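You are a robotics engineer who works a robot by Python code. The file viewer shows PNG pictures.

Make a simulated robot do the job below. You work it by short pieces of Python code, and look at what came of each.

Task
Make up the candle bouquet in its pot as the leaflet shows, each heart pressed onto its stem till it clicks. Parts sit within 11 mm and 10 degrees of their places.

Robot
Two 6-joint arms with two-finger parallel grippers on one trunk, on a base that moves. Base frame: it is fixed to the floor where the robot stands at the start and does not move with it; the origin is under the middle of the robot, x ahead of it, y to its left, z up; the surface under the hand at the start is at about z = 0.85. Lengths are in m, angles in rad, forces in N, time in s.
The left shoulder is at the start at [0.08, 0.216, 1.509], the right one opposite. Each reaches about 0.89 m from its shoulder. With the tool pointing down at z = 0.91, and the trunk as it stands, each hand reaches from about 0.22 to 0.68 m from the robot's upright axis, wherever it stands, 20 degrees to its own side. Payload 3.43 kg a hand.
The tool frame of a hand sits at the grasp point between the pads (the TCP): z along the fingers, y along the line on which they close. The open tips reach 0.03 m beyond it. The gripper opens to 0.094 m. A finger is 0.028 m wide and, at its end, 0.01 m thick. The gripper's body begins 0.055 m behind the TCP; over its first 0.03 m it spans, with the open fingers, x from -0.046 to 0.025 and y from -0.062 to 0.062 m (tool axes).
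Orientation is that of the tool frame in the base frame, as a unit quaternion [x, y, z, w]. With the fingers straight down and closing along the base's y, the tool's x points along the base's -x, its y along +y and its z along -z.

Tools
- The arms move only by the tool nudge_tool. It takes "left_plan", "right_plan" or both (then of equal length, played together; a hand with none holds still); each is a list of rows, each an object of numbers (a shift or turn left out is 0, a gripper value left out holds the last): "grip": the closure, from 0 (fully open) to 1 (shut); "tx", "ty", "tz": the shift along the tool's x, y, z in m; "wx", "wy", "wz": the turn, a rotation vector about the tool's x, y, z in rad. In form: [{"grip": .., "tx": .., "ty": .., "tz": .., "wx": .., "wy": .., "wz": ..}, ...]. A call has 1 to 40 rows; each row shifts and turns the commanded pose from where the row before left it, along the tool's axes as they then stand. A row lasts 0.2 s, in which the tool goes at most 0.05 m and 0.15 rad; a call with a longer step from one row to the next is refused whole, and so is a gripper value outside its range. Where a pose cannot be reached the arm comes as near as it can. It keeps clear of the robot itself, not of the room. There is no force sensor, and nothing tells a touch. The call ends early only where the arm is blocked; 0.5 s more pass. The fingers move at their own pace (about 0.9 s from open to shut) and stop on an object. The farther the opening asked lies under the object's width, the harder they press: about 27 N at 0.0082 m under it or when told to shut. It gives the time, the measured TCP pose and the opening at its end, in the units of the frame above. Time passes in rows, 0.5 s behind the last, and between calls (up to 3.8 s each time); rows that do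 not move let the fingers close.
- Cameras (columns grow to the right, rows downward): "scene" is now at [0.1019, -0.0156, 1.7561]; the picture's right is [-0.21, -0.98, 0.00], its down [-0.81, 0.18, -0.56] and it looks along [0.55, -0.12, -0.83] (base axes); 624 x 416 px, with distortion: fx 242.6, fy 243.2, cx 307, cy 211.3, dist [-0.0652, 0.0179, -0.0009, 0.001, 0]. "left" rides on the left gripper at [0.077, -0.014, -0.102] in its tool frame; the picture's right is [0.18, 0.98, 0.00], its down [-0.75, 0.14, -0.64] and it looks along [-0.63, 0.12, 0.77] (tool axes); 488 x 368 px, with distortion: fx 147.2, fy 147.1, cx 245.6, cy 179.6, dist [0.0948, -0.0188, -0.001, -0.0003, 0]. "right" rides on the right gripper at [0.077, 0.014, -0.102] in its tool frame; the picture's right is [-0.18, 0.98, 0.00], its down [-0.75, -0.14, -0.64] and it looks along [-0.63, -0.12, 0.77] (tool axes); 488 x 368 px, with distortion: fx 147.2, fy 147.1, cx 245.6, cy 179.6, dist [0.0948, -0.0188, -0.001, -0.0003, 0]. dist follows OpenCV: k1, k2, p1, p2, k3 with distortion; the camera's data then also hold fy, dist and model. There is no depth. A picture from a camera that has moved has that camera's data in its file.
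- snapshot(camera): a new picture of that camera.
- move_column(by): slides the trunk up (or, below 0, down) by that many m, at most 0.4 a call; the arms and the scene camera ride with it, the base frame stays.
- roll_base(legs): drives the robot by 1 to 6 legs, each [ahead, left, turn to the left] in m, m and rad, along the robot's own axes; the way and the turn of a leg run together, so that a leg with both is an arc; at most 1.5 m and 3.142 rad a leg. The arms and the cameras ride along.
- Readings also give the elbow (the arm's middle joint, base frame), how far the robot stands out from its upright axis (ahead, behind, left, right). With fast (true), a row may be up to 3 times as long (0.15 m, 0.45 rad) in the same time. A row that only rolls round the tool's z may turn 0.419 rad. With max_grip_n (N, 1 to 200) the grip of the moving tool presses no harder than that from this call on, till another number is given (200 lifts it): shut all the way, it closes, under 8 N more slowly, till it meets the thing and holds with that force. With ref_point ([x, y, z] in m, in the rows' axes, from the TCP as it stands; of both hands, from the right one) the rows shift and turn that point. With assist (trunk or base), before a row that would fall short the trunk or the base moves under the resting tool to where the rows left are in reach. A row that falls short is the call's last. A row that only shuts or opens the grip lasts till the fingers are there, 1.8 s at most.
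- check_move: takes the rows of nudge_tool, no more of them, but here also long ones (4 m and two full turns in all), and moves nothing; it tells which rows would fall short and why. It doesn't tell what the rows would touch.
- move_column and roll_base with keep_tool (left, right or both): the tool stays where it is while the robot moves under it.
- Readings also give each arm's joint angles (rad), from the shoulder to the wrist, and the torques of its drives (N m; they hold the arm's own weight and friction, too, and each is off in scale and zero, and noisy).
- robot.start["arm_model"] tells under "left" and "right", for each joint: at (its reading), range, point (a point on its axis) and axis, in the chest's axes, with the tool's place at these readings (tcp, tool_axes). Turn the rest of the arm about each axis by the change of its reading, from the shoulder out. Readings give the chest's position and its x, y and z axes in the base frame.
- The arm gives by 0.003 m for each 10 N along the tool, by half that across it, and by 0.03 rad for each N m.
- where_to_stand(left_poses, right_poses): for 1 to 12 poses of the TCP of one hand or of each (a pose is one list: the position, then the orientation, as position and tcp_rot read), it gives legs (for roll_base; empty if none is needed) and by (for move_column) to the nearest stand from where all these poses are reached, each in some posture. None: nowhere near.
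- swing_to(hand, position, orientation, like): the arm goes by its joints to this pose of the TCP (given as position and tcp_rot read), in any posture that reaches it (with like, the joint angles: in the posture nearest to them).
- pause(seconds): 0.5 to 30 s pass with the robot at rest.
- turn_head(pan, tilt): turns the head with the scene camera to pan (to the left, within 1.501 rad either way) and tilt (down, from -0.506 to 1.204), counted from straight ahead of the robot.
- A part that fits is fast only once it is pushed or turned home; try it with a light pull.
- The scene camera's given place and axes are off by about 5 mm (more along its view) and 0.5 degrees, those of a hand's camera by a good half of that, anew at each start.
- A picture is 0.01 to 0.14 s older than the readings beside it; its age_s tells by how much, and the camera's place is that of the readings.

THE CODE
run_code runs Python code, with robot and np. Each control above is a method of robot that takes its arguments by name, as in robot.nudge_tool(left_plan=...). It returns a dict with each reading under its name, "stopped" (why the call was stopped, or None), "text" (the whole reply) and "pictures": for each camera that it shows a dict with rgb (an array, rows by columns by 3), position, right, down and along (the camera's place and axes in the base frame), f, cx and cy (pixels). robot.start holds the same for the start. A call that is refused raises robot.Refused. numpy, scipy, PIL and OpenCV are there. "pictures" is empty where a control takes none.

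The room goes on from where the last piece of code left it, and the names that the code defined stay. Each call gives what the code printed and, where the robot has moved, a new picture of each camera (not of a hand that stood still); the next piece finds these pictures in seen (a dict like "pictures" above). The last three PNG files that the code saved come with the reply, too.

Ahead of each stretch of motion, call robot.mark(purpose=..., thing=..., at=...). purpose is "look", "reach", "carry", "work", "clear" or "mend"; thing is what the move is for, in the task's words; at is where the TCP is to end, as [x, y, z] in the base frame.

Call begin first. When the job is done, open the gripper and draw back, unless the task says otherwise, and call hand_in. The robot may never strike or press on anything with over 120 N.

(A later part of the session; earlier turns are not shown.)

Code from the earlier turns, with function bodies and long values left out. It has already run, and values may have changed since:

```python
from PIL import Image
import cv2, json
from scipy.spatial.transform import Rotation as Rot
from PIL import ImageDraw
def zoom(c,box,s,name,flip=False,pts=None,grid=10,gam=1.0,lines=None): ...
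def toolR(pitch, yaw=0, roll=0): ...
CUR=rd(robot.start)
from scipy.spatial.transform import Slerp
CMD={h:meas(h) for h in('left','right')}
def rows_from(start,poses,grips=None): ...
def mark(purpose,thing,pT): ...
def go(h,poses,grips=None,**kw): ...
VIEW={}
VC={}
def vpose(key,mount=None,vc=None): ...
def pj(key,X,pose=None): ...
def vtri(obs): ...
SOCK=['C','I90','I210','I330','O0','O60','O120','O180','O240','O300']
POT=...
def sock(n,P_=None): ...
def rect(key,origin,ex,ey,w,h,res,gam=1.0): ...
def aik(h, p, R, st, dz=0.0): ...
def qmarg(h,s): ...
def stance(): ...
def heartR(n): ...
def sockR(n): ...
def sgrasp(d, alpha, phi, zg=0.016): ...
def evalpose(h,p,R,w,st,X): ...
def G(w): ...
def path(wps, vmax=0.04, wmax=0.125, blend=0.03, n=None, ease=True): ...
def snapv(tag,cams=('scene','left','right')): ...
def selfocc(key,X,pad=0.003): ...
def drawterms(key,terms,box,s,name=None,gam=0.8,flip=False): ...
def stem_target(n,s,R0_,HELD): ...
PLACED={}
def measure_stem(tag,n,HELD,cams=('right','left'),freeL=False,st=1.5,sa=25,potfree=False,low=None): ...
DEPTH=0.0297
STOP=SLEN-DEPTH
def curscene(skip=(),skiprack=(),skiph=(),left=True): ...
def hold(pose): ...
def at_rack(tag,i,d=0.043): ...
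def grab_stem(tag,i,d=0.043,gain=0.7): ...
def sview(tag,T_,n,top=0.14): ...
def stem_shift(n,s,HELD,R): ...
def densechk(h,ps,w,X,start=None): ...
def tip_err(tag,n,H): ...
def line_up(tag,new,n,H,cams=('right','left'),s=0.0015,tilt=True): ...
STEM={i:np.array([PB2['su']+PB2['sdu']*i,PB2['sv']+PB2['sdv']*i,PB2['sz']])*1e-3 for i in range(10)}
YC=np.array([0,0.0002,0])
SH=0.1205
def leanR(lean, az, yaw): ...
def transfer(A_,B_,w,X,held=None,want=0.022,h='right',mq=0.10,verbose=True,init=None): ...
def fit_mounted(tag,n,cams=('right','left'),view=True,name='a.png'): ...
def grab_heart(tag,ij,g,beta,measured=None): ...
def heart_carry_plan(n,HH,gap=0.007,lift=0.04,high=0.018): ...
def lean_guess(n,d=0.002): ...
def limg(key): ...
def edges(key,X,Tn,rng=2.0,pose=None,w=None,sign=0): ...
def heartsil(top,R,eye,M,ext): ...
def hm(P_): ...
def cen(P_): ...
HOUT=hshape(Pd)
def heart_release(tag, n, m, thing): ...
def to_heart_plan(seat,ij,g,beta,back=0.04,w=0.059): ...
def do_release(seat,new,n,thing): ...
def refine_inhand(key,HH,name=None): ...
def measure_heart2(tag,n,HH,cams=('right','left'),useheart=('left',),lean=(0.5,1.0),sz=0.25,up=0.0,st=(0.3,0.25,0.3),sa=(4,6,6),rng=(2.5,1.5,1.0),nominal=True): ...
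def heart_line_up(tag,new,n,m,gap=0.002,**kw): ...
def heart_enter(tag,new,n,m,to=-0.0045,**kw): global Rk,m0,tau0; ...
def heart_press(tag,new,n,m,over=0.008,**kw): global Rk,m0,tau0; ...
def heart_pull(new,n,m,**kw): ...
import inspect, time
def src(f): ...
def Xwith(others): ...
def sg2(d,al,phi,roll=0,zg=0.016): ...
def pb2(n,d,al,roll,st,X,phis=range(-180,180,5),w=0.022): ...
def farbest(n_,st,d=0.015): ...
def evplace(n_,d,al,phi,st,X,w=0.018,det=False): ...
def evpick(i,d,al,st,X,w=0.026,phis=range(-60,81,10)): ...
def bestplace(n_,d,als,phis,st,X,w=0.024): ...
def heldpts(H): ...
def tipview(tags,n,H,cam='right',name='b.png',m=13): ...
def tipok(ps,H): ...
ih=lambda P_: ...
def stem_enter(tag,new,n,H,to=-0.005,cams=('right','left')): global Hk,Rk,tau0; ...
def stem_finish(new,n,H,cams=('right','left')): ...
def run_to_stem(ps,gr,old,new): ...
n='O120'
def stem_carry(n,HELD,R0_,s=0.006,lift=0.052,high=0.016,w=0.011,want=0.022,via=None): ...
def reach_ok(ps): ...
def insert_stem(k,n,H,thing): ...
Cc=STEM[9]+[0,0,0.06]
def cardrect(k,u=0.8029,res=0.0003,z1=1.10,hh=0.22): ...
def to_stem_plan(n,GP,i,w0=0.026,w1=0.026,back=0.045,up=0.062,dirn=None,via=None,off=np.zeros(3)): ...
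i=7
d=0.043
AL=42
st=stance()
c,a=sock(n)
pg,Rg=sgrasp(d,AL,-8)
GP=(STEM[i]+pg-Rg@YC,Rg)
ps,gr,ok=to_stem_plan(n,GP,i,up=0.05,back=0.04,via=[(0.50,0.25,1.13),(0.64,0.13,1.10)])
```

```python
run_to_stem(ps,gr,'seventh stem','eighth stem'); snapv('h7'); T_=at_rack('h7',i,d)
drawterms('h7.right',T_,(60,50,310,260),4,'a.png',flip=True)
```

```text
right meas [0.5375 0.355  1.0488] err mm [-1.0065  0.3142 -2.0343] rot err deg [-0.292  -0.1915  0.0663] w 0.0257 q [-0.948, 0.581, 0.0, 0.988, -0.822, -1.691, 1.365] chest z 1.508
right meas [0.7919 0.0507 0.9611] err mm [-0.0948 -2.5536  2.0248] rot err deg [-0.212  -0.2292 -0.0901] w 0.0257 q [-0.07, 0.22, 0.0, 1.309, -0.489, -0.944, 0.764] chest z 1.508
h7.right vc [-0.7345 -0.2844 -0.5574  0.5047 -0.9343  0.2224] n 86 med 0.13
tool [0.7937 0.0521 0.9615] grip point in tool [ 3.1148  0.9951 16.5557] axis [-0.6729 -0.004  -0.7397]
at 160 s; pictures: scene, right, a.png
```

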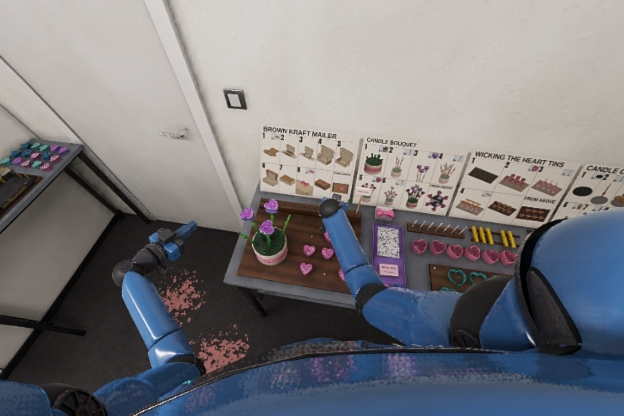

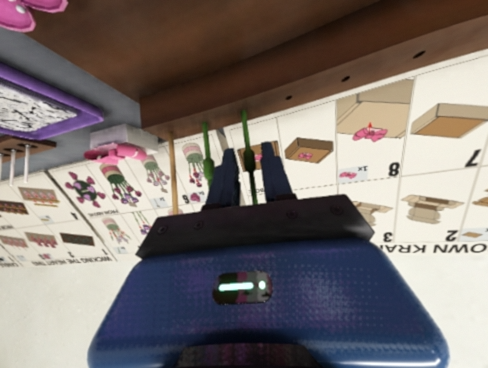

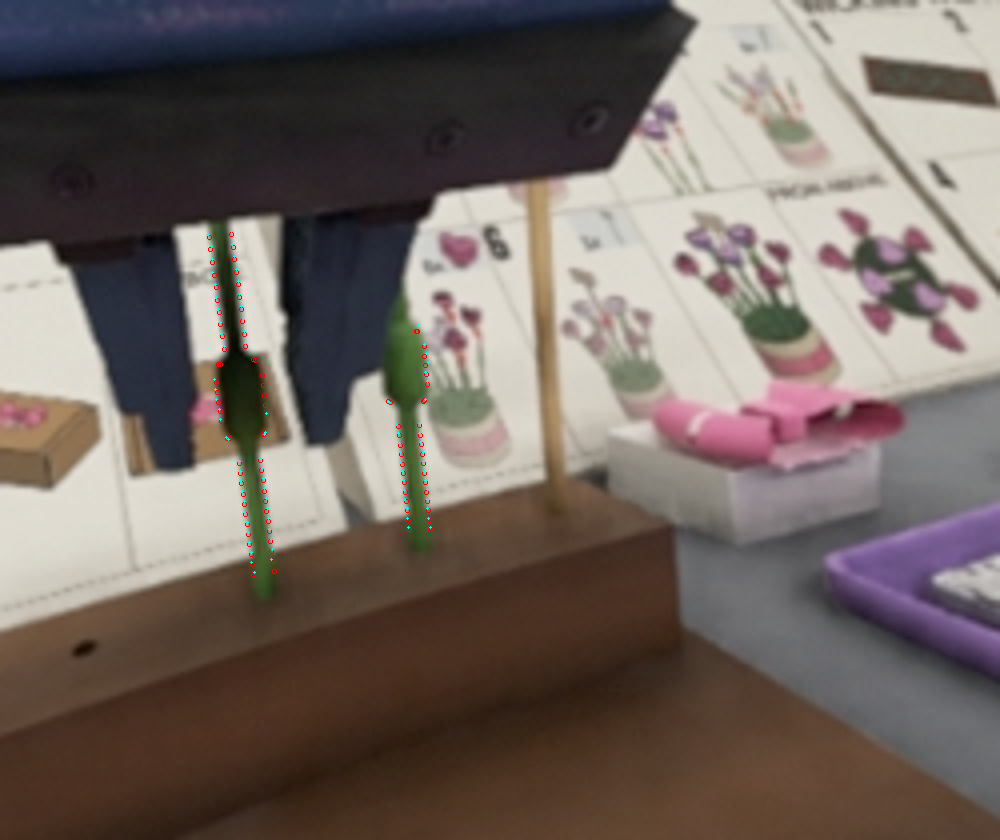

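```python
HELD=grab_stem('h7',i,d,gain=0.9); n='O180'; X=curscene(); st=stance()
for phi in range(-20,50,10):
    R0_=sockR(n)@toolR(AL,phi); P2=[stem_target(n,s,R0_,HELD) for s in(-0.033,-0.01,0.006,0.022)]
    txt=robot.check_move(right_plan=rows_from(CMD['right'],[(CMD['right'][0]+[-0.1,0,0.1],CMD['right'][1])]+P2[::-1]))['text']
    print(phi,[float(round(qmarg('right',aik('right',*p,st)),2)) for p in P2],[round(evalpose('right',*p,0.026,st,X)[1]*1e3) for p in P2],txt[:110])
zoom(VIEW['h7.right']['rgb'],(55,155,175,240),12,'a.png',flip=True,gam=1.3,grid=0)
```

```text
right meas [0.7917 0.053  0.9606] err mm [-2.1461  0.0669 -0.9282] rot err deg [ 0.0581  0.0298 -0.0066] w 0.0109 q [-0.075, 0.223, 0.0, 1.304, -0.49, -0.944, 0.771] chest z 1.5089
h7c.right vc [ 0.1331 -0.1155  0.9572  0.1708  0.1342 -0.6033] n 48 med 0.11
held [ 2.0374 -0.5955 17.1878] [-0.6734 -0.0036 -0.7393]
-20 [0.33, 0.28, 0.25, 0.21] [27, 28, 31, 27] right hand would fall short: row 2, 3, 4, 5 (row 2: the arm would meet the robot's body; short by 0.033 m and 
-10 [0.43, 0.38, 0.35, 0.31] [24, 25, 29, 24] right hand would fall short: row 2, 3, 4, 5 (row 2: the arm would meet the robot's body; short by 0.034 m and 
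0 [0.54, 0.49, 0.46, 0.42] [21, 22, 26, 21] right hand would fall short: row 2, 3, 4, 5 (row 2: the arm would meet the robot's body; short by 0.03 m and 0
10 [0.66, 0.61, 0.57, 0.53] [18, 19, 23, 18] right hand would fall short: row 2, 3, 4, 5 (row 2: the arm would meet the robot's body; short by 0.023 m and 
20 [0.78, 0.73, 0.69, 0.65] [15, 16, 21, 17] every row is in reach
30 [0.82, 0.75, 0.7, 0.66] [15, 16, 21, 16] every row is in reach
40 [0.76, 0.69, 0.64, 0.6] [16, 19, 21, 16] every row is in reach
at 161 s; pictures: scene, right, a.png
```

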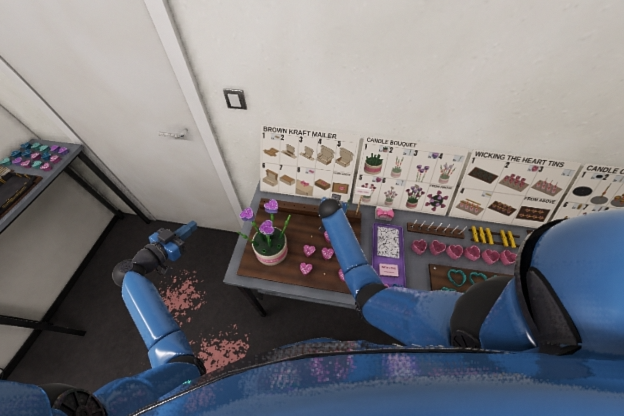

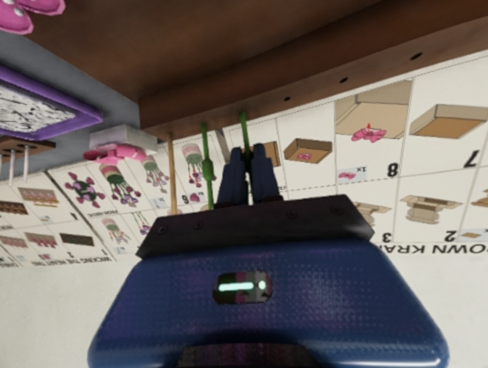

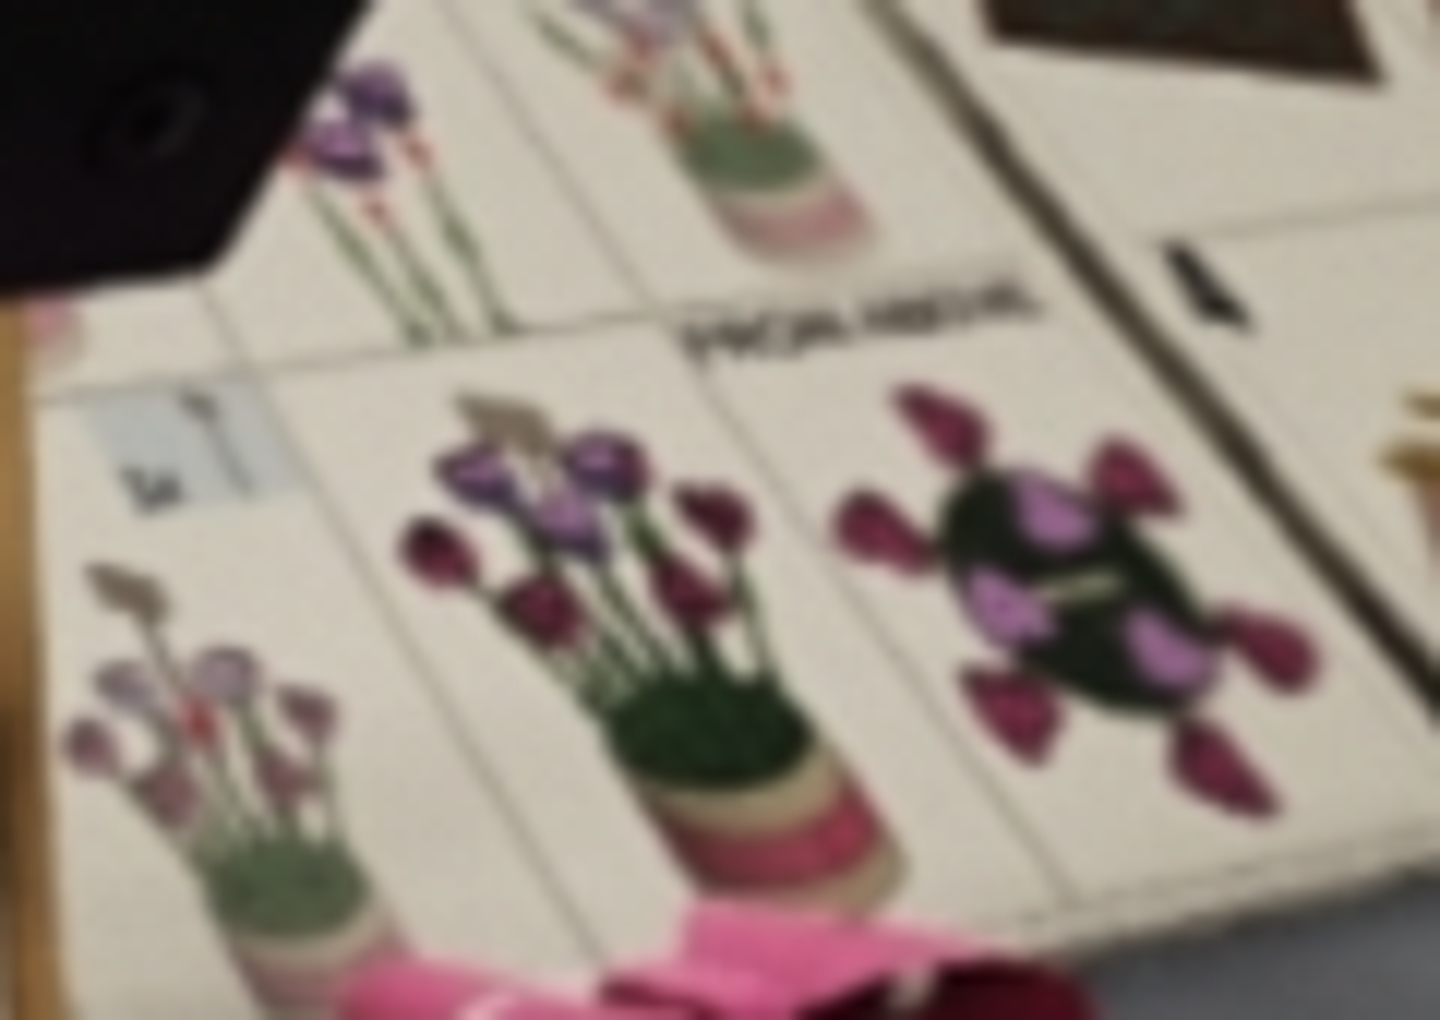

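```python
ps,ok=stem_carry(n,HELD,sockR(n)@toolR(AL,38),via=[(0.66,0.10,1.05),(0.53,0.18,1.07)],want=0.022); print(ok,tipok(ps,HELD))
if ok and tipok(ps,HELD) and reach_ok(ps+[stem_shift(n,-0.033,HELD,ps[-1][1])]):
    mark('carry','eighth stem',stem_target(n,-DEPTH,ps[-1][1],HELD)[0]); go('right',ps)
    snapv('i7',('right','left')); H,T_,_=measure_stem('i7',n,HELD,st=(1.5,0.5,1.5),sa=(8,20,8)); sview('i7',T_,n); tipview(['i7'],n,H); tipview(['i7'],n,H,'left','c.png')
```

```text
transfer cost 0.40 worst 0.01 ends [0.912 0.023] [0.61  0.022]
right 21 rows; clr [18 18 18 18 27 46 67 55 54 48 28 22 29 30 24 20 22 25 27 27 27] 
  marg [0.95 1.   0.97 0.92 0.91 0.82 0.74 0.67 0.62 0.58 0.54 0.52 0.51 0.51 0.53 0.56 0.6  0.63 0.64 0.65 0.65]
  stem [37 37 37 37 39 55 52 52 59 67 63 63 44 27 25 18 14 10  7  6  5]
  tip [[0.803, 0.052, 0.895], [0.75, 0.067, 0.936], [0.669, 0.111, 0.956], [0.591, 0.161, 0.972], [0.534, 0.237, 0.987], [0.537, 0.283, 0.986], [0.539, 0.283, 0.981]]
True True
every row is in reach
right meas [0.5027 0.2759 1.0738] err mm [ 0.6471 -0.6543 -0.2181] rot err deg [0.072  0.1284 0.0543] w 0.0109 q [-0.918, -0.093, 0.0, 1.915, -0.709, -1.119, 0.642] chest z 1.5089
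i7 tip above mouth 7.6 lateral [0.0136 1.5158 0.0056] tilt deg [-0.1918 -0.1608 -0.0588] L 128.5 dk [-1.056   0.3116 -1.2192] dw [ 0.0795 -0.2774 -0.0721]
   i7.right vc [-0.9241 -0.3262  2.1455 -0.966   2.3063 -0.3641] med 0.38 stem n [20]
   i7.left vc [ 1.1664  0.3725  0.0794 -2.5625  0.4719  0.204 ] med 0.5 stem n [39]
at 166 s; pictures: scene, right, a.png, b.png, c.png
```

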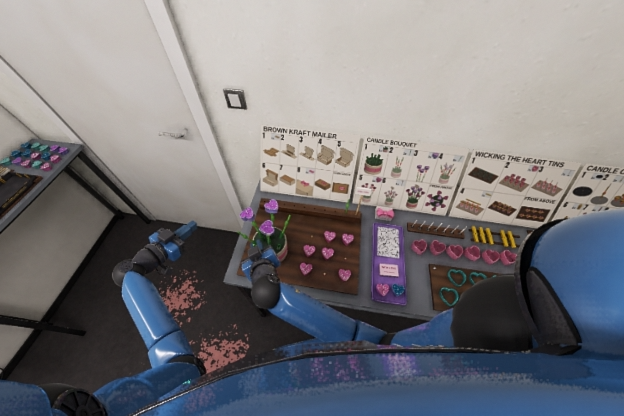

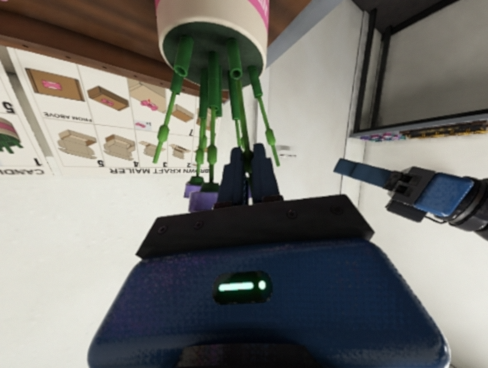

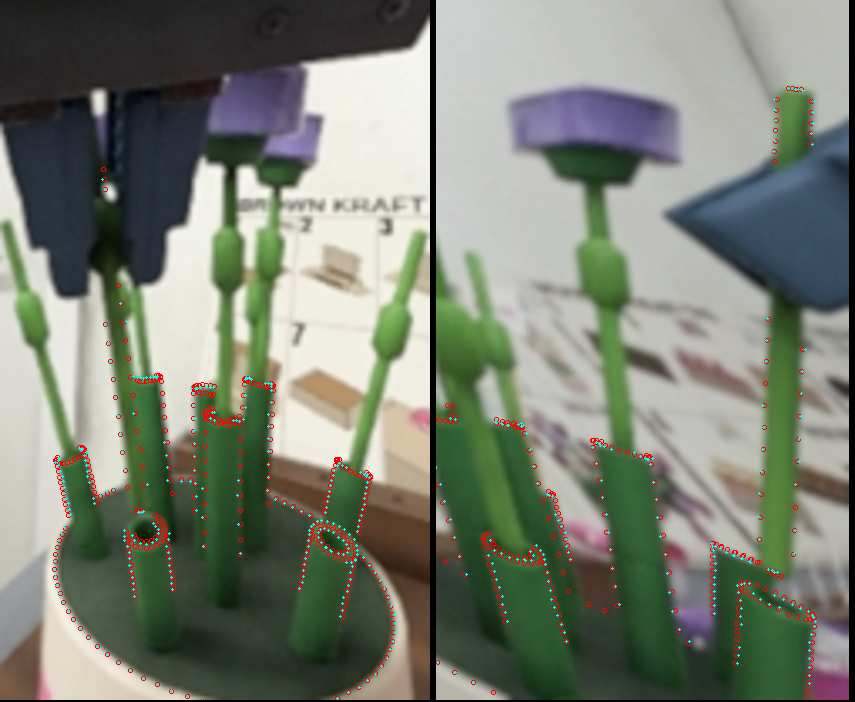

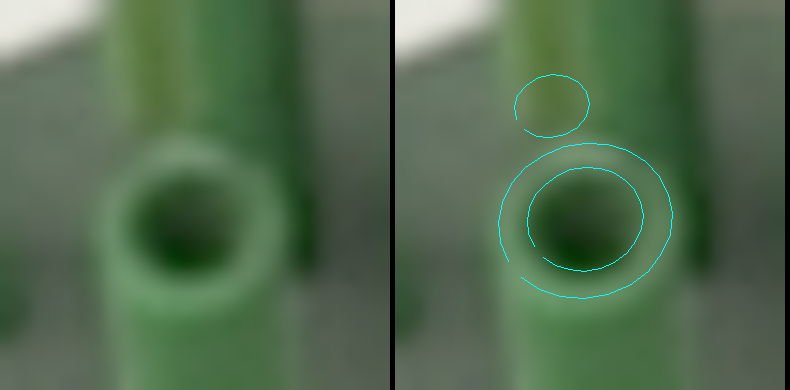

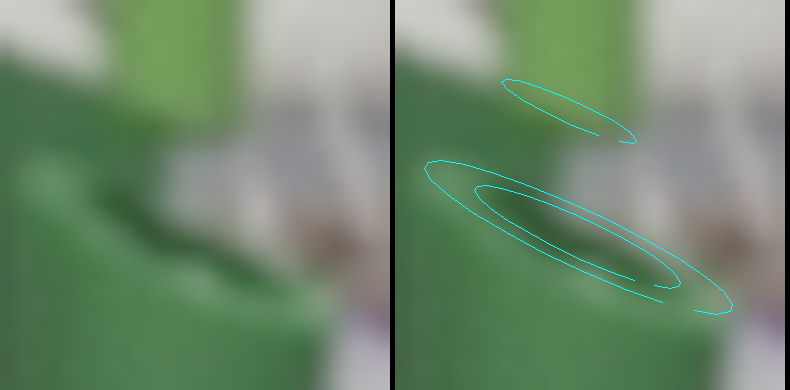

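```python
H2=insert_stem('7',n,H,'eighth stem')
c,a=sock(n); PLACED[n]=(c+a*STOP,a); st=stance()
for al in(40,45,50,55):
    print(al,[evpick(8,0.043,al,st,curscene(skiprack=[8]),phis=[phi]) for phi in(-30,-20,-10,0)])
print(bestplace('O240',0.043,(45,50,55),range(30,111,5),st,curscene()))
```

```text
right meas [0.5042 0.2725 1.0631] err mm [-1.5392 -3.5516  1.1525] rot err deg [ 0.1085  0.0816 -0.0544] w 0.0109 q [-0.908, -0.101, 0.0, 1.885, -0.716, -1.08, 0.663] chest z 1.5089
F [-0.4278 -1.9697  0.6787]
k7 tip above mouth -3.6 lateral [-0.3013 -0.3473 -0.0925] tilt deg [-0.311  -0.2819 -0.0953] L 128.5 dk [-0.2669  0.0597 -0.8916] dw [ 0.0104 -0.1008 -0.0094]
   k7.right vc [ 1.5349 -0.4563  2.3319 -0.0094  1.5997 -0.7081] med 0.38 stem n [19]
   k7.left vc [ 1.1574  0.8795 -0.0895 -2.2764  1.1145 -0.2704] med 0.4 stem n [35]
right meas [0.513  0.2739 1.0384] err mm [-0.7286 -2.2087  2.7509] rot err deg [ 0.2069 -0.1731 -0.1861] w 0.0109 q [-0.883, -0.098, 0.0, 1.805, -0.731, -1.007, 0.702] chest z 1.5073
F [ 2.766  -0.181  -5.6353]
t7 tip above mouth -28.9 lateral [-0.0256 -0.3046 -0.0081] tilt deg [-0.2996 -0.1529 -0.0918] L 128.5 dk [0.0644 0.0932 0.0209] dw [-0.0126  0.0922  0.0113]
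   t7.right vc [ 0.3942  0.5175  1.7717  1.0921 -0.9723  0.1544] med 0.41 stem n [17]
   t7.left vc [ 0.2649  1.3027  0.5598 -2.0629  1.8218 -1.8277] med 0.43 stem n [34]
40 [(0.68, -30, 0.74, 12), (0.69, -20, 0.83, 12), (0.55, -10, 0.91, 10), (0.41, 0, 0.97, 7)]
45 [(0.68, -30, 0.76, 12), (0.85, -20, 0.9, 15), (0.8, -10, 1.0, 14), (0.7, 0, 1.01, 13)]
50 [(0.68, -30, 0.71, 12), (0.85, -20, 0.88, 15), (0.94, -10, 1.01, 17), (0.8, 0, 1.01, 14)]
55 [(0.68, -30, 0.65, 12), (0.85, -20, 0.82, 15), (0.96, -10, 0.96, 17), (0.83, 0, 1.03, 15)]
[(45, (1.35, 80, 0.59, 24)), (50, (1.37, 80, 0.63, 25)), (55, (1.39, 80, 0.68, 25))]
at 168 s; pictures: scene, right, c.png, a.png
```

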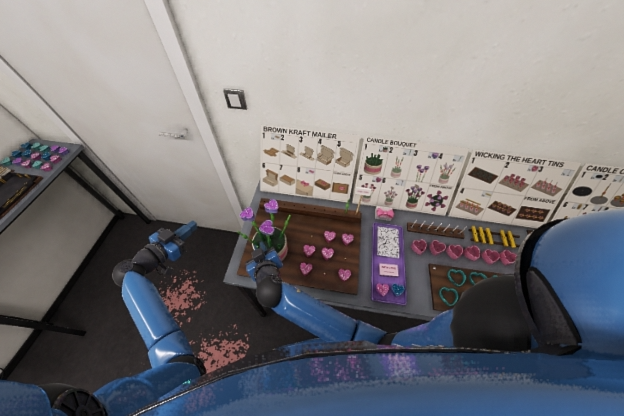

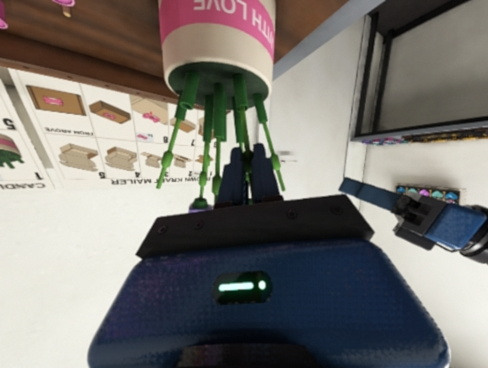

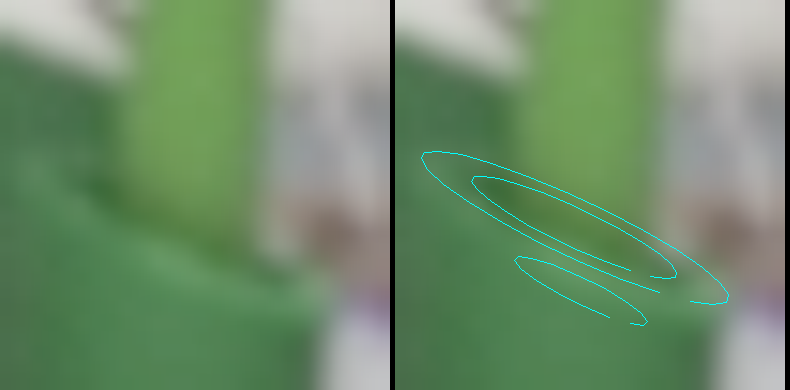

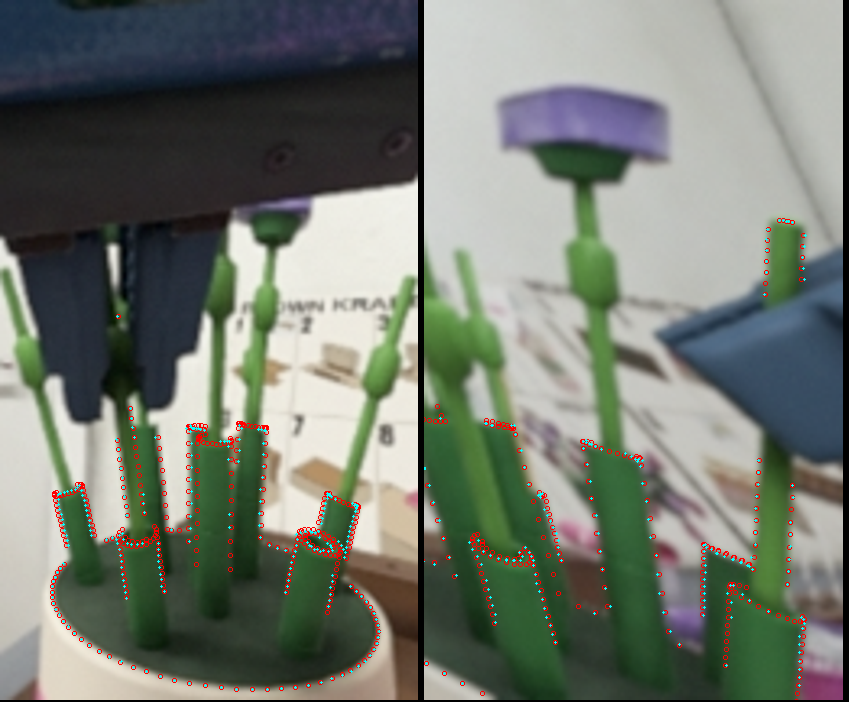

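```python
i=8; d=0.043; AL=50
pg,Rg=sgrasp(d,AL,-10); GP=(STEM[i]+pg-Rg@YC,Rg)
zt=CMD['right'][1][:,2]; dr=-zt+0.35*sock(n)[1]; dr/=np.linalg.norm(dr)
ps,gr,ok=to_stem_plan(n,GP,i,up=0.05,back=0.036,dirn=dr,via=[(0.52,0.16,1.07),(0.63,0.07,1.03)]); ok=ok and reach_ok(ps); print(ok)
if ok:
    run_to_stem(ps,gr,'eighth stem','ninth stem'); snapv('h8'); T_=at_rack('h8',i,d)
    drawterms('h8.right',T_,(60,50,310,260),4,'a.png',flip=True)
```

```text
transfer cost 0.35 worst 0.01 ends [0.642 0.01 ] [0.995 0.02 ]
right 19 rows; clr [ 8  8  8  7  9 31 54 53 55 54 51 57 53 24 14  7  7  7  7] 
  marg [0.77 0.74 0.7  0.64 0.61 0.6  0.6  0.62 0.66 0.7  0.76 0.81 0.87 0.93 1.   1.07 1.09 1.04 1.01]
  tcp [[0.501, 0.27, 1.051], [0.498, 0.192, 1.029], [0.583, 0.121, 1.005], [0.685, 0.066, 0.999], [0.762, 0.014, 0.982], [0.788, 0.01, 0.959]]
every row is in reach
True
right meas [0.4998 0.2701 1.0507] err mm [-1.5367 -0.0743 -0.2876] rot err deg [ 0.2349 -0.033  -0.1355] w 0.0258 q [-0.918, -0.12, 0.0, 1.869, -0.737, -1.061, 0.7] chest z 1.5078
right meas [0.7897 0.0077 0.9587] err mm [-0.8833 -1.7545  1.2305] rot err deg [ 0.1691 -0.2477 -0.0105] w 0.0258 q [-0.01, 0.122, 0.0, 1.365, -0.614, -0.796, 0.848] chest z 1.5078
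h8.right vc [-1.5053  0.785   1.3786 -0.4722 -0.9125  0.9264] n 59 med 0.20
tool [0.7899 0.007  0.9594] grip point in tool [ 1.3652  2.4595 17.4963] axis [-0.7686  0.0041 -0.6398]
at 173 s; pictures: scene, right, a.png
```

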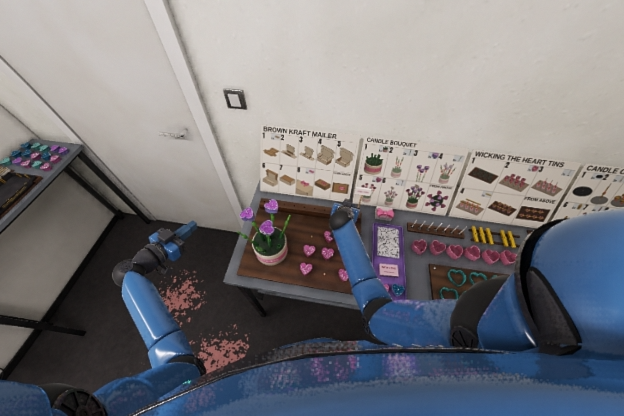

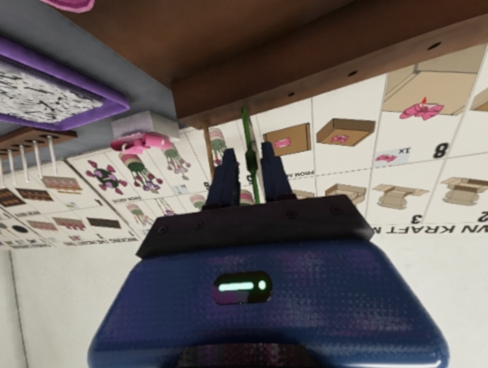

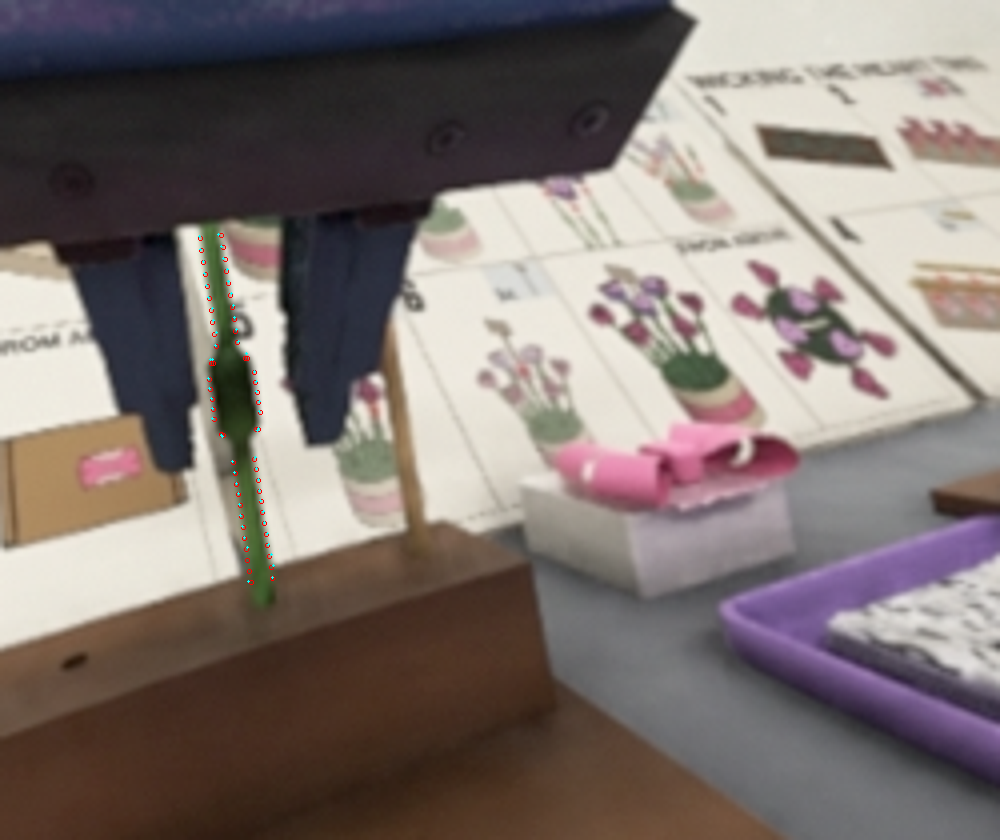

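```python
VC['h8c.right']=VC['h8.right'].copy()
HELD=grab_stem('h8',i,d,gain=0.9); n='O240'; X=curscene(); st=stance()
for phi in range(30,101,10):
    R0_=sockR(n)@toolR(AL,phi); P2=[stem_target(n,s,R0_,HELD) for s in(-0.033,-0.01,0.006,0.022)]
    print(phi,[float(round(qmarg('right',aik('right',*p,st)),2)) for p in P2],[round(evalpose('right',*p,0.026,st,X)[1]*1e3) for p in P2])
ps,ok=stem_carry(n,HELD,sockR(n)@toolR(AL,65),via=[(0.70,0.06,1.04),(0.60,0.13,1.07)],want=0.024); print(ok,tipok(ps,HELD))
if ok and tipok(ps,HELD) and reach_ok(ps+[stem_shift(n,-0.033,HELD,ps[-1][1])]) and 0.009<CUR['right_grip_width']<0.013:
    mark('carry','ninth stem',stem_target(n,-DEPTH,ps[-1][1],HELD)[0]); go('right',ps)
    snapv('i8',('right','left')); H,T_,_=measure_stem('i8',n,HELD,st=(1.5,0.5,1.5),sa=(8,20,8)); sview('i8',T_,n); tipview(['i8'],n,H); tipview(['i8'],n,H,'left','c.png')
```

```text
right meas [0.79   0.0095 0.9586] err mm [-0.2471  0.2676 -0.826 ] rot err deg [-0.1914  0.5084 -0.0691] w 0.011 q [-0.014, 0.131, 0.0, 1.36, -0.609, -0.806, 0.845] chest z 1.5078
held [ 1.0176  1.1795 18.1003] [-0.7626  0.002  -0.6468]
30 [0.7, 0.61, 0.55, 0.5] [12, 13, 17, 6]
40 [0.68, 0.6, 0.54, 0.48] [14, 14, 19, 8]
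50 [0.68, 0.6, 0.54, 0.48] [17, 18, 22, 10]
60 [0.7, 0.61, 0.55, 0.5] [20, 21, 25, 13]
70 [0.72, 0.64, 0.58, 0.52] [23, 23, 27, 14]
80 [0.76, 0.68, 0.62, 0.56] [26, 26, 28, 16]
90 [0.81, 0.72, 0.67, 0.61] [24, 25, 28, 16]
100 [0.76, 0.72, 0.69, 0.65] [21, 22, 26, 14]
transfer cost 0.35 worst 0.01 ends [1.016 0.01 ] [0.51  0.014]
right 19 rows; clr [23 23 23 13 17 33 56 84 79 72 43 28 29 20 18 19 23 25 26] 
  marg [1.06 1.12 1.08 1.02 0.91 0.82 0.75 0.69 0.65 0.61 0.58 0.55 0.53 0.52 0.52 0.54 0.55 0.56 0.56]
  stem [36 26 14 11 16 42 45 43 48 63 63 45 35 17 14 10  7  6  5]
  tip [[0.803, 0.007, 0.895], [0.755, 0.048, 0.924], [0.692, 0.11, 0.947], [0.628, 0.174, 0.971], [0.566, 0.23, 0.991], [0.568, 0.233, 0.982]]
True True
every row is in reach
right meas [0.5489 0.1978 1.0675] err mm [ 0.757   1.096  -3.4509] rot err deg [-0.0998 -0.2736 -0.1781] w 0.011 q [-0.272, -0.311, 0.0, 1.984, 0.686, -0.665, -0.78] chest z 1.5078
i8 tip above mouth 2.8 lateral [0.416  3.4788 0.986 ] tilt deg [-0.5283  0.324   0.0056] L 128.5 dk [-0.9481  0.2652 -1.1823] dw [ 0.121   0.1652 -0.143 ]
   i8.right vc [ 1.1847 -1.7187  2.4018 -0.3405  1.2661  0.1135] med 0.31 stem n [15]
   i8.left vc [ 0.3312  0.0971  0.4098 -1.3689  1.1652  0.6628] med 0.42 stem n [40]
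at 178 s; pictures: scene, right, a.png, b.png, c.png
```

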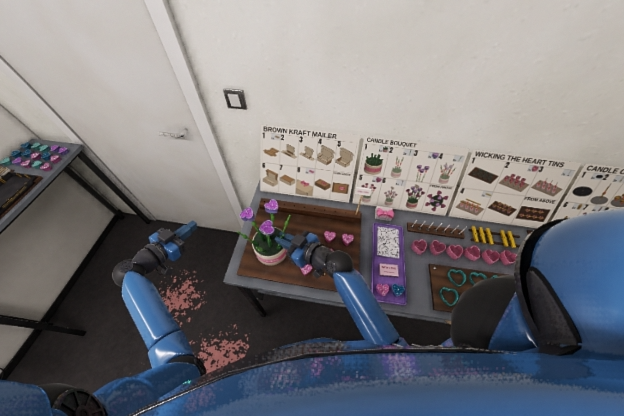

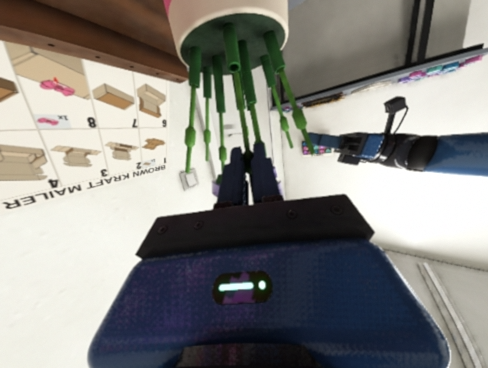

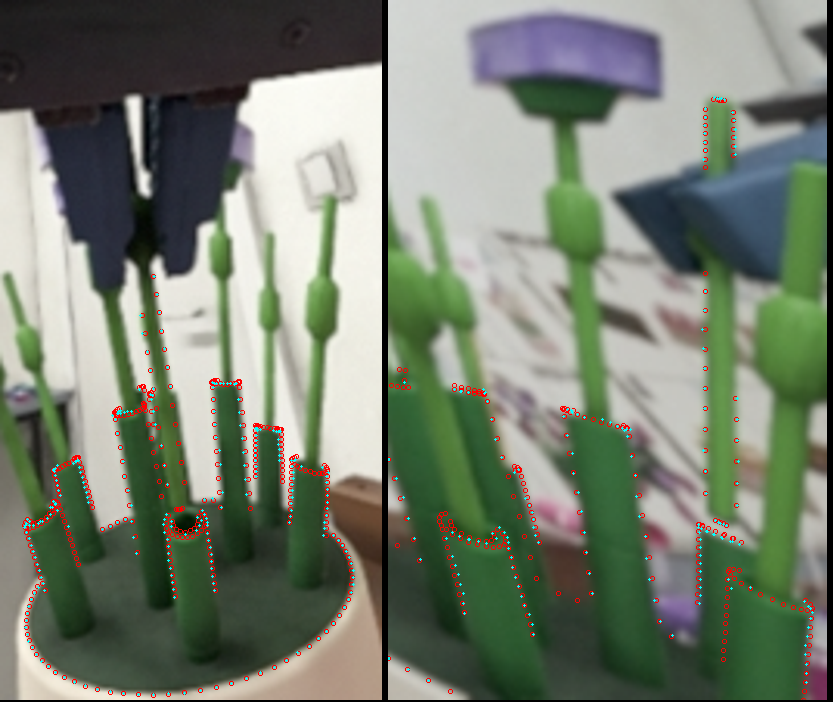

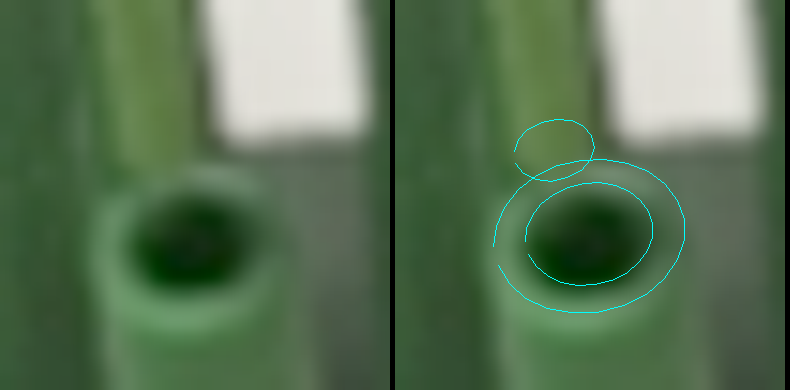

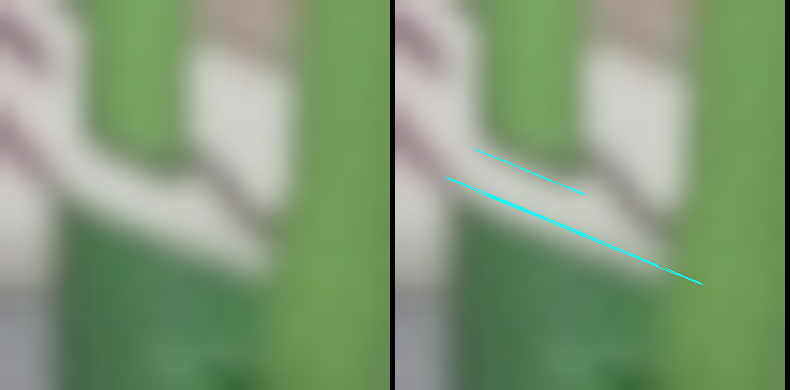

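```python
H,T_=line_up('i8','i8b',n,H,s=0.002,tilt=False); s0,lat=tip_err('i8b',n,H); print(s0,lat); tipview(['i8b'],n,H)
if np.linalg.norm(lat)<0.0018 and s0>0.0005:
    H2=insert_stem('8b',n,H,'ninth stem')
```

```text
right meas [0.5494 0.1946 1.0655] err mm [ 1.0043 -4.1439 -0.2718] rot err deg [0.09   0.0924 0.1763] w 0.011 q [-0.26, -0.318, 0.0, 1.984, 0.705, -0.668, -0.805] chest z 1.5078
i8b tip above mouth 2.6 lateral [0.2262 0.3451 0.1259] tilt deg [-0.5993  0.3203 -0.0061] L 128.5 dk [-0.1178  0.0364 -0.1039] dw [ 0.0461  0.0598 -0.0547]
   i8b.right vc [ 0.4575 -1.0041  3.5221 -0.2568  1.3389 -0.1658] med 0.28 stem n [23]
   i8b.left vc [ 0.4048  0.0614  0.5005 -0.9284  1.2125  0.6062] med 0.42 stem n [36]
0.002614843371993369 [0.0002 0.0003 0.0001]
right meas [0.5487 0.1972 1.0584] err mm [-0.722  -3.3916 -0.4917] rot err deg [ 0.3301 -0.2553 -0.2559] w 0.011 q [-0.265, -0.316, 0.0, 1.957, 0.728, -0.637, -0.831] chest z 1.5078
F [-2.7116 -2.0046 -2.2497]
k8b tip above mouth -2.9 lateral [-0.07    0.0312 -0.0024] tilt deg [-0.8903 -0.0635 -0.1522] L 128.5 dk [-0.7928  0.0228 -0.6875] dw [ 0.0113 -0.0736 -0.0135]
   k8b.right vc [ 0.7438  0.6095  2.9138 -1.9276  2.4065  1.3952] med 0.31 stem n [16]
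   k8b.left vc [ 0.9521  0.4232  0.0224 -1.607   0.4148 -0.8217] med 0.39 stem n [29]
right meas [0.5529 0.2031 1.0337] err mm [-0.5313 -4.4424  1.1067] rot err deg [ 0.1734 -0.1844 -0.1785] w 0.011 q [-0.279, -0.29, 0.0, 1.862, 0.778, -0.576, -0.895] chest z 1.5079
F [-0.1219  2.197  -6.6599]
t8b tip above mouth -29.2 lateral [0.1483 0.0497 0.0357] tilt deg [-1.0038  0.0598 -0.1367] L 128.5 dk [ 0.1065 -0.0326  0.1615] dw [ 0.0267 -0.0077 -0.0316]
   t8b.right vc [-0.0006 -0.669   1.4735 -0.3323  0.7104  1.4032] med 0.39 stem n [13]
   t8b.left vc [ 1.2481  0.2424  0.0219 -1.3586  1.0671 -0.9539] med 0.4 stem n [30]
at 181 s; pictures: scene, right, b.png, c.png, a.png
```

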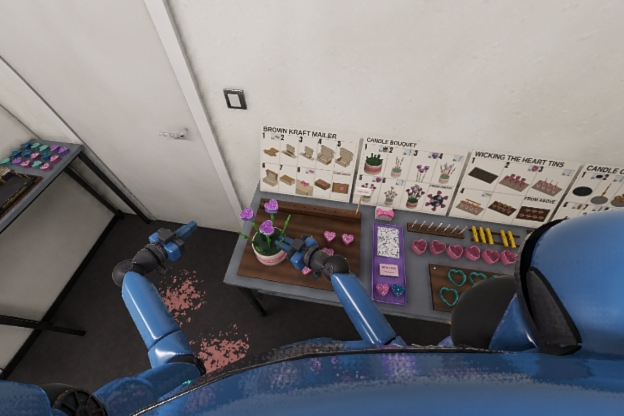

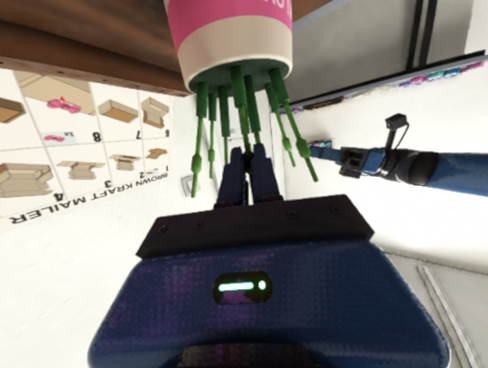

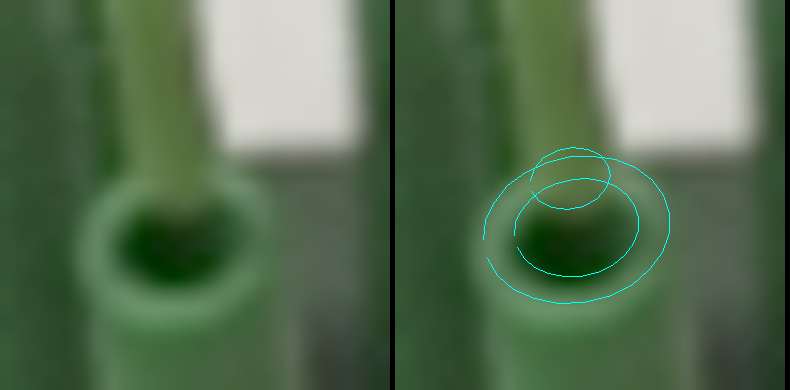

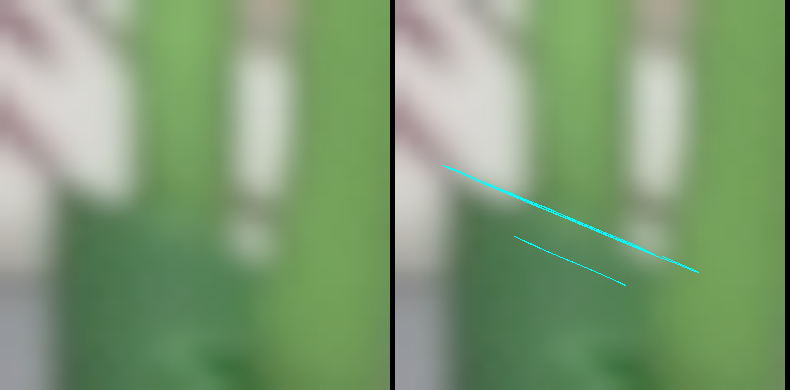

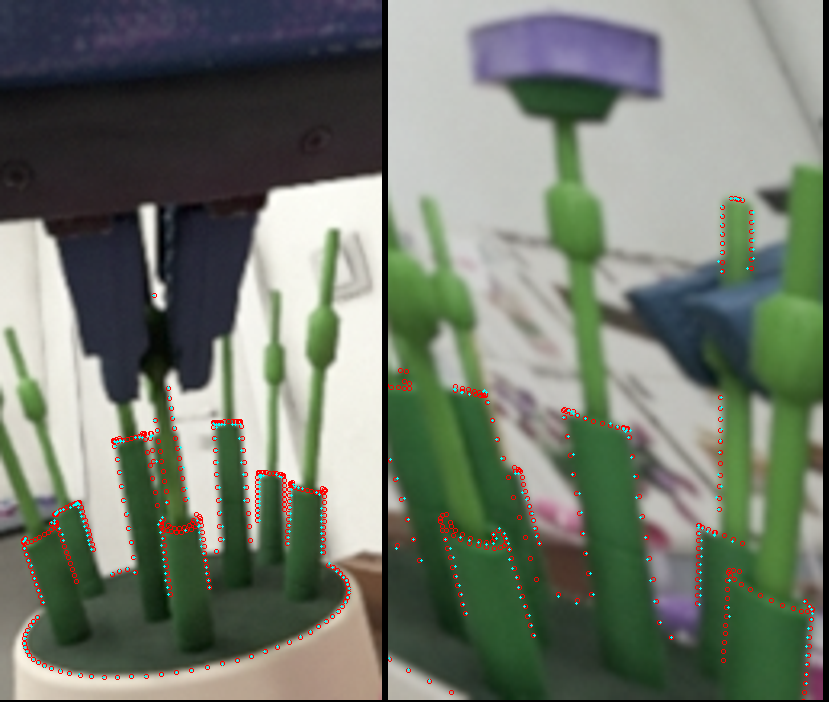

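```python
c,a=sock(n); PLACED[n]=(c+a*STOP,a)
# leaflet plane from three points seen in two views
def fz(x,y,b,s): return (b[2]-0.5-x/s, b[3]-0.5-y/s)
b=(60,50,310,260)
obs=[[('h7.right',fz(901,277,b,4)),('h8.right',fz(814,320,b,4))],[('h7.right',fz(957,348,b,4)),('h8.right',fz(881,394,b,4))],[('h7.right',fz(708,220,b,4)),('h8.right',fz(619,271,b,4))]]
for o in obs: print(vtri(o))
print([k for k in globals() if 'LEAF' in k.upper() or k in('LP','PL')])
```

```text
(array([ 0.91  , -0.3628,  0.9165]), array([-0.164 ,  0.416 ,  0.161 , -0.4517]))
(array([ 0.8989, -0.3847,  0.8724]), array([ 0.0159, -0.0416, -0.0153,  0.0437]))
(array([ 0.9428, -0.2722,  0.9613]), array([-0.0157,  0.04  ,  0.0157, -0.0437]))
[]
at 181 s; pictures: none, as the robot has not moved
```

```python
Pl=np.array([vtri(o)[0] for o in obs]); ey=np.array([Pl[1][0]-Pl[2][0],0,Pl[1][2]-Pl[2][2]]); ey/=np.linalg.norm(ey); ex=np.array([0,-1.,0]); print(ey)
keys=['h7.right','h7c.right','h8.right','h8c.right','h6.right','h6c.right']; W_=0.13; res_=0.0003
ims=[]
for k in keys:
    im=rect(k,Pl[0]-ex*W_/2-ey*W_/2,ex,ey,W_,W_,res_).astype(np.float32); ims.append(im)
ref=cv2.cvtColor(ims[0],cv2.COLOR_RGB2GRAY); al=[ims[0]]
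for im in ims[1:4]:
    Wm=np.eye(2,3,dtype=np.float32)
    try:
        cc,Wm=cv2.findTransformECC(ref,cv2.cvtColor(im,cv2.COLOR_RGB2GRAY),Wm,cv2.MOTION_AFFINE,(3,200,1e-6),None,9); al.append(cv2.warpAffine(im,Wm,ref.shape[::-1],flags=cv2.INTER_CUBIC+cv2.WARP_INVERSE_MAP,borderMode=cv2.BORDER_REPLICATE))
    except Exception as e: print(e)
avg=np.mean(al,0); sh=np.clip(avg+1.5*(avg-cv2.GaussianBlur(avg,(0,0),7)),0,255).astype(np.uint8)
im=Image.fromarray(sh).resize((866,866),Image.BICUBIC)
mod=Image.new('RGB',(866,866),(225,220,205)); d_=ImageDraw.Draw(mod); sc=866/0.30
for n_ in SOCK:
    if n_=='C': continue
    c_,a_=sock(n_); P_=c_+a_*SH+np.c_[HOUT,np.zeros(len(HOUT))]@heartR(n_).T-[POT['u'],POT['v'],0]
    d_.polygon([(433-p[1]*sc,433-p[0]*sc) for p in P_],fill=(150,40,80) if n_[0]=='O' else (180,110,200)); d_.text((433-P_[:,1].mean()*sc,433-P_[:,0].mean()*sc),n_)
Image.fromarray(np.hstack([np.array(im),np.array(mod)])).save('a.png')
```

```text
[-0.4429  0.     -0.8966]
at 181 s; pictures: a.png
```

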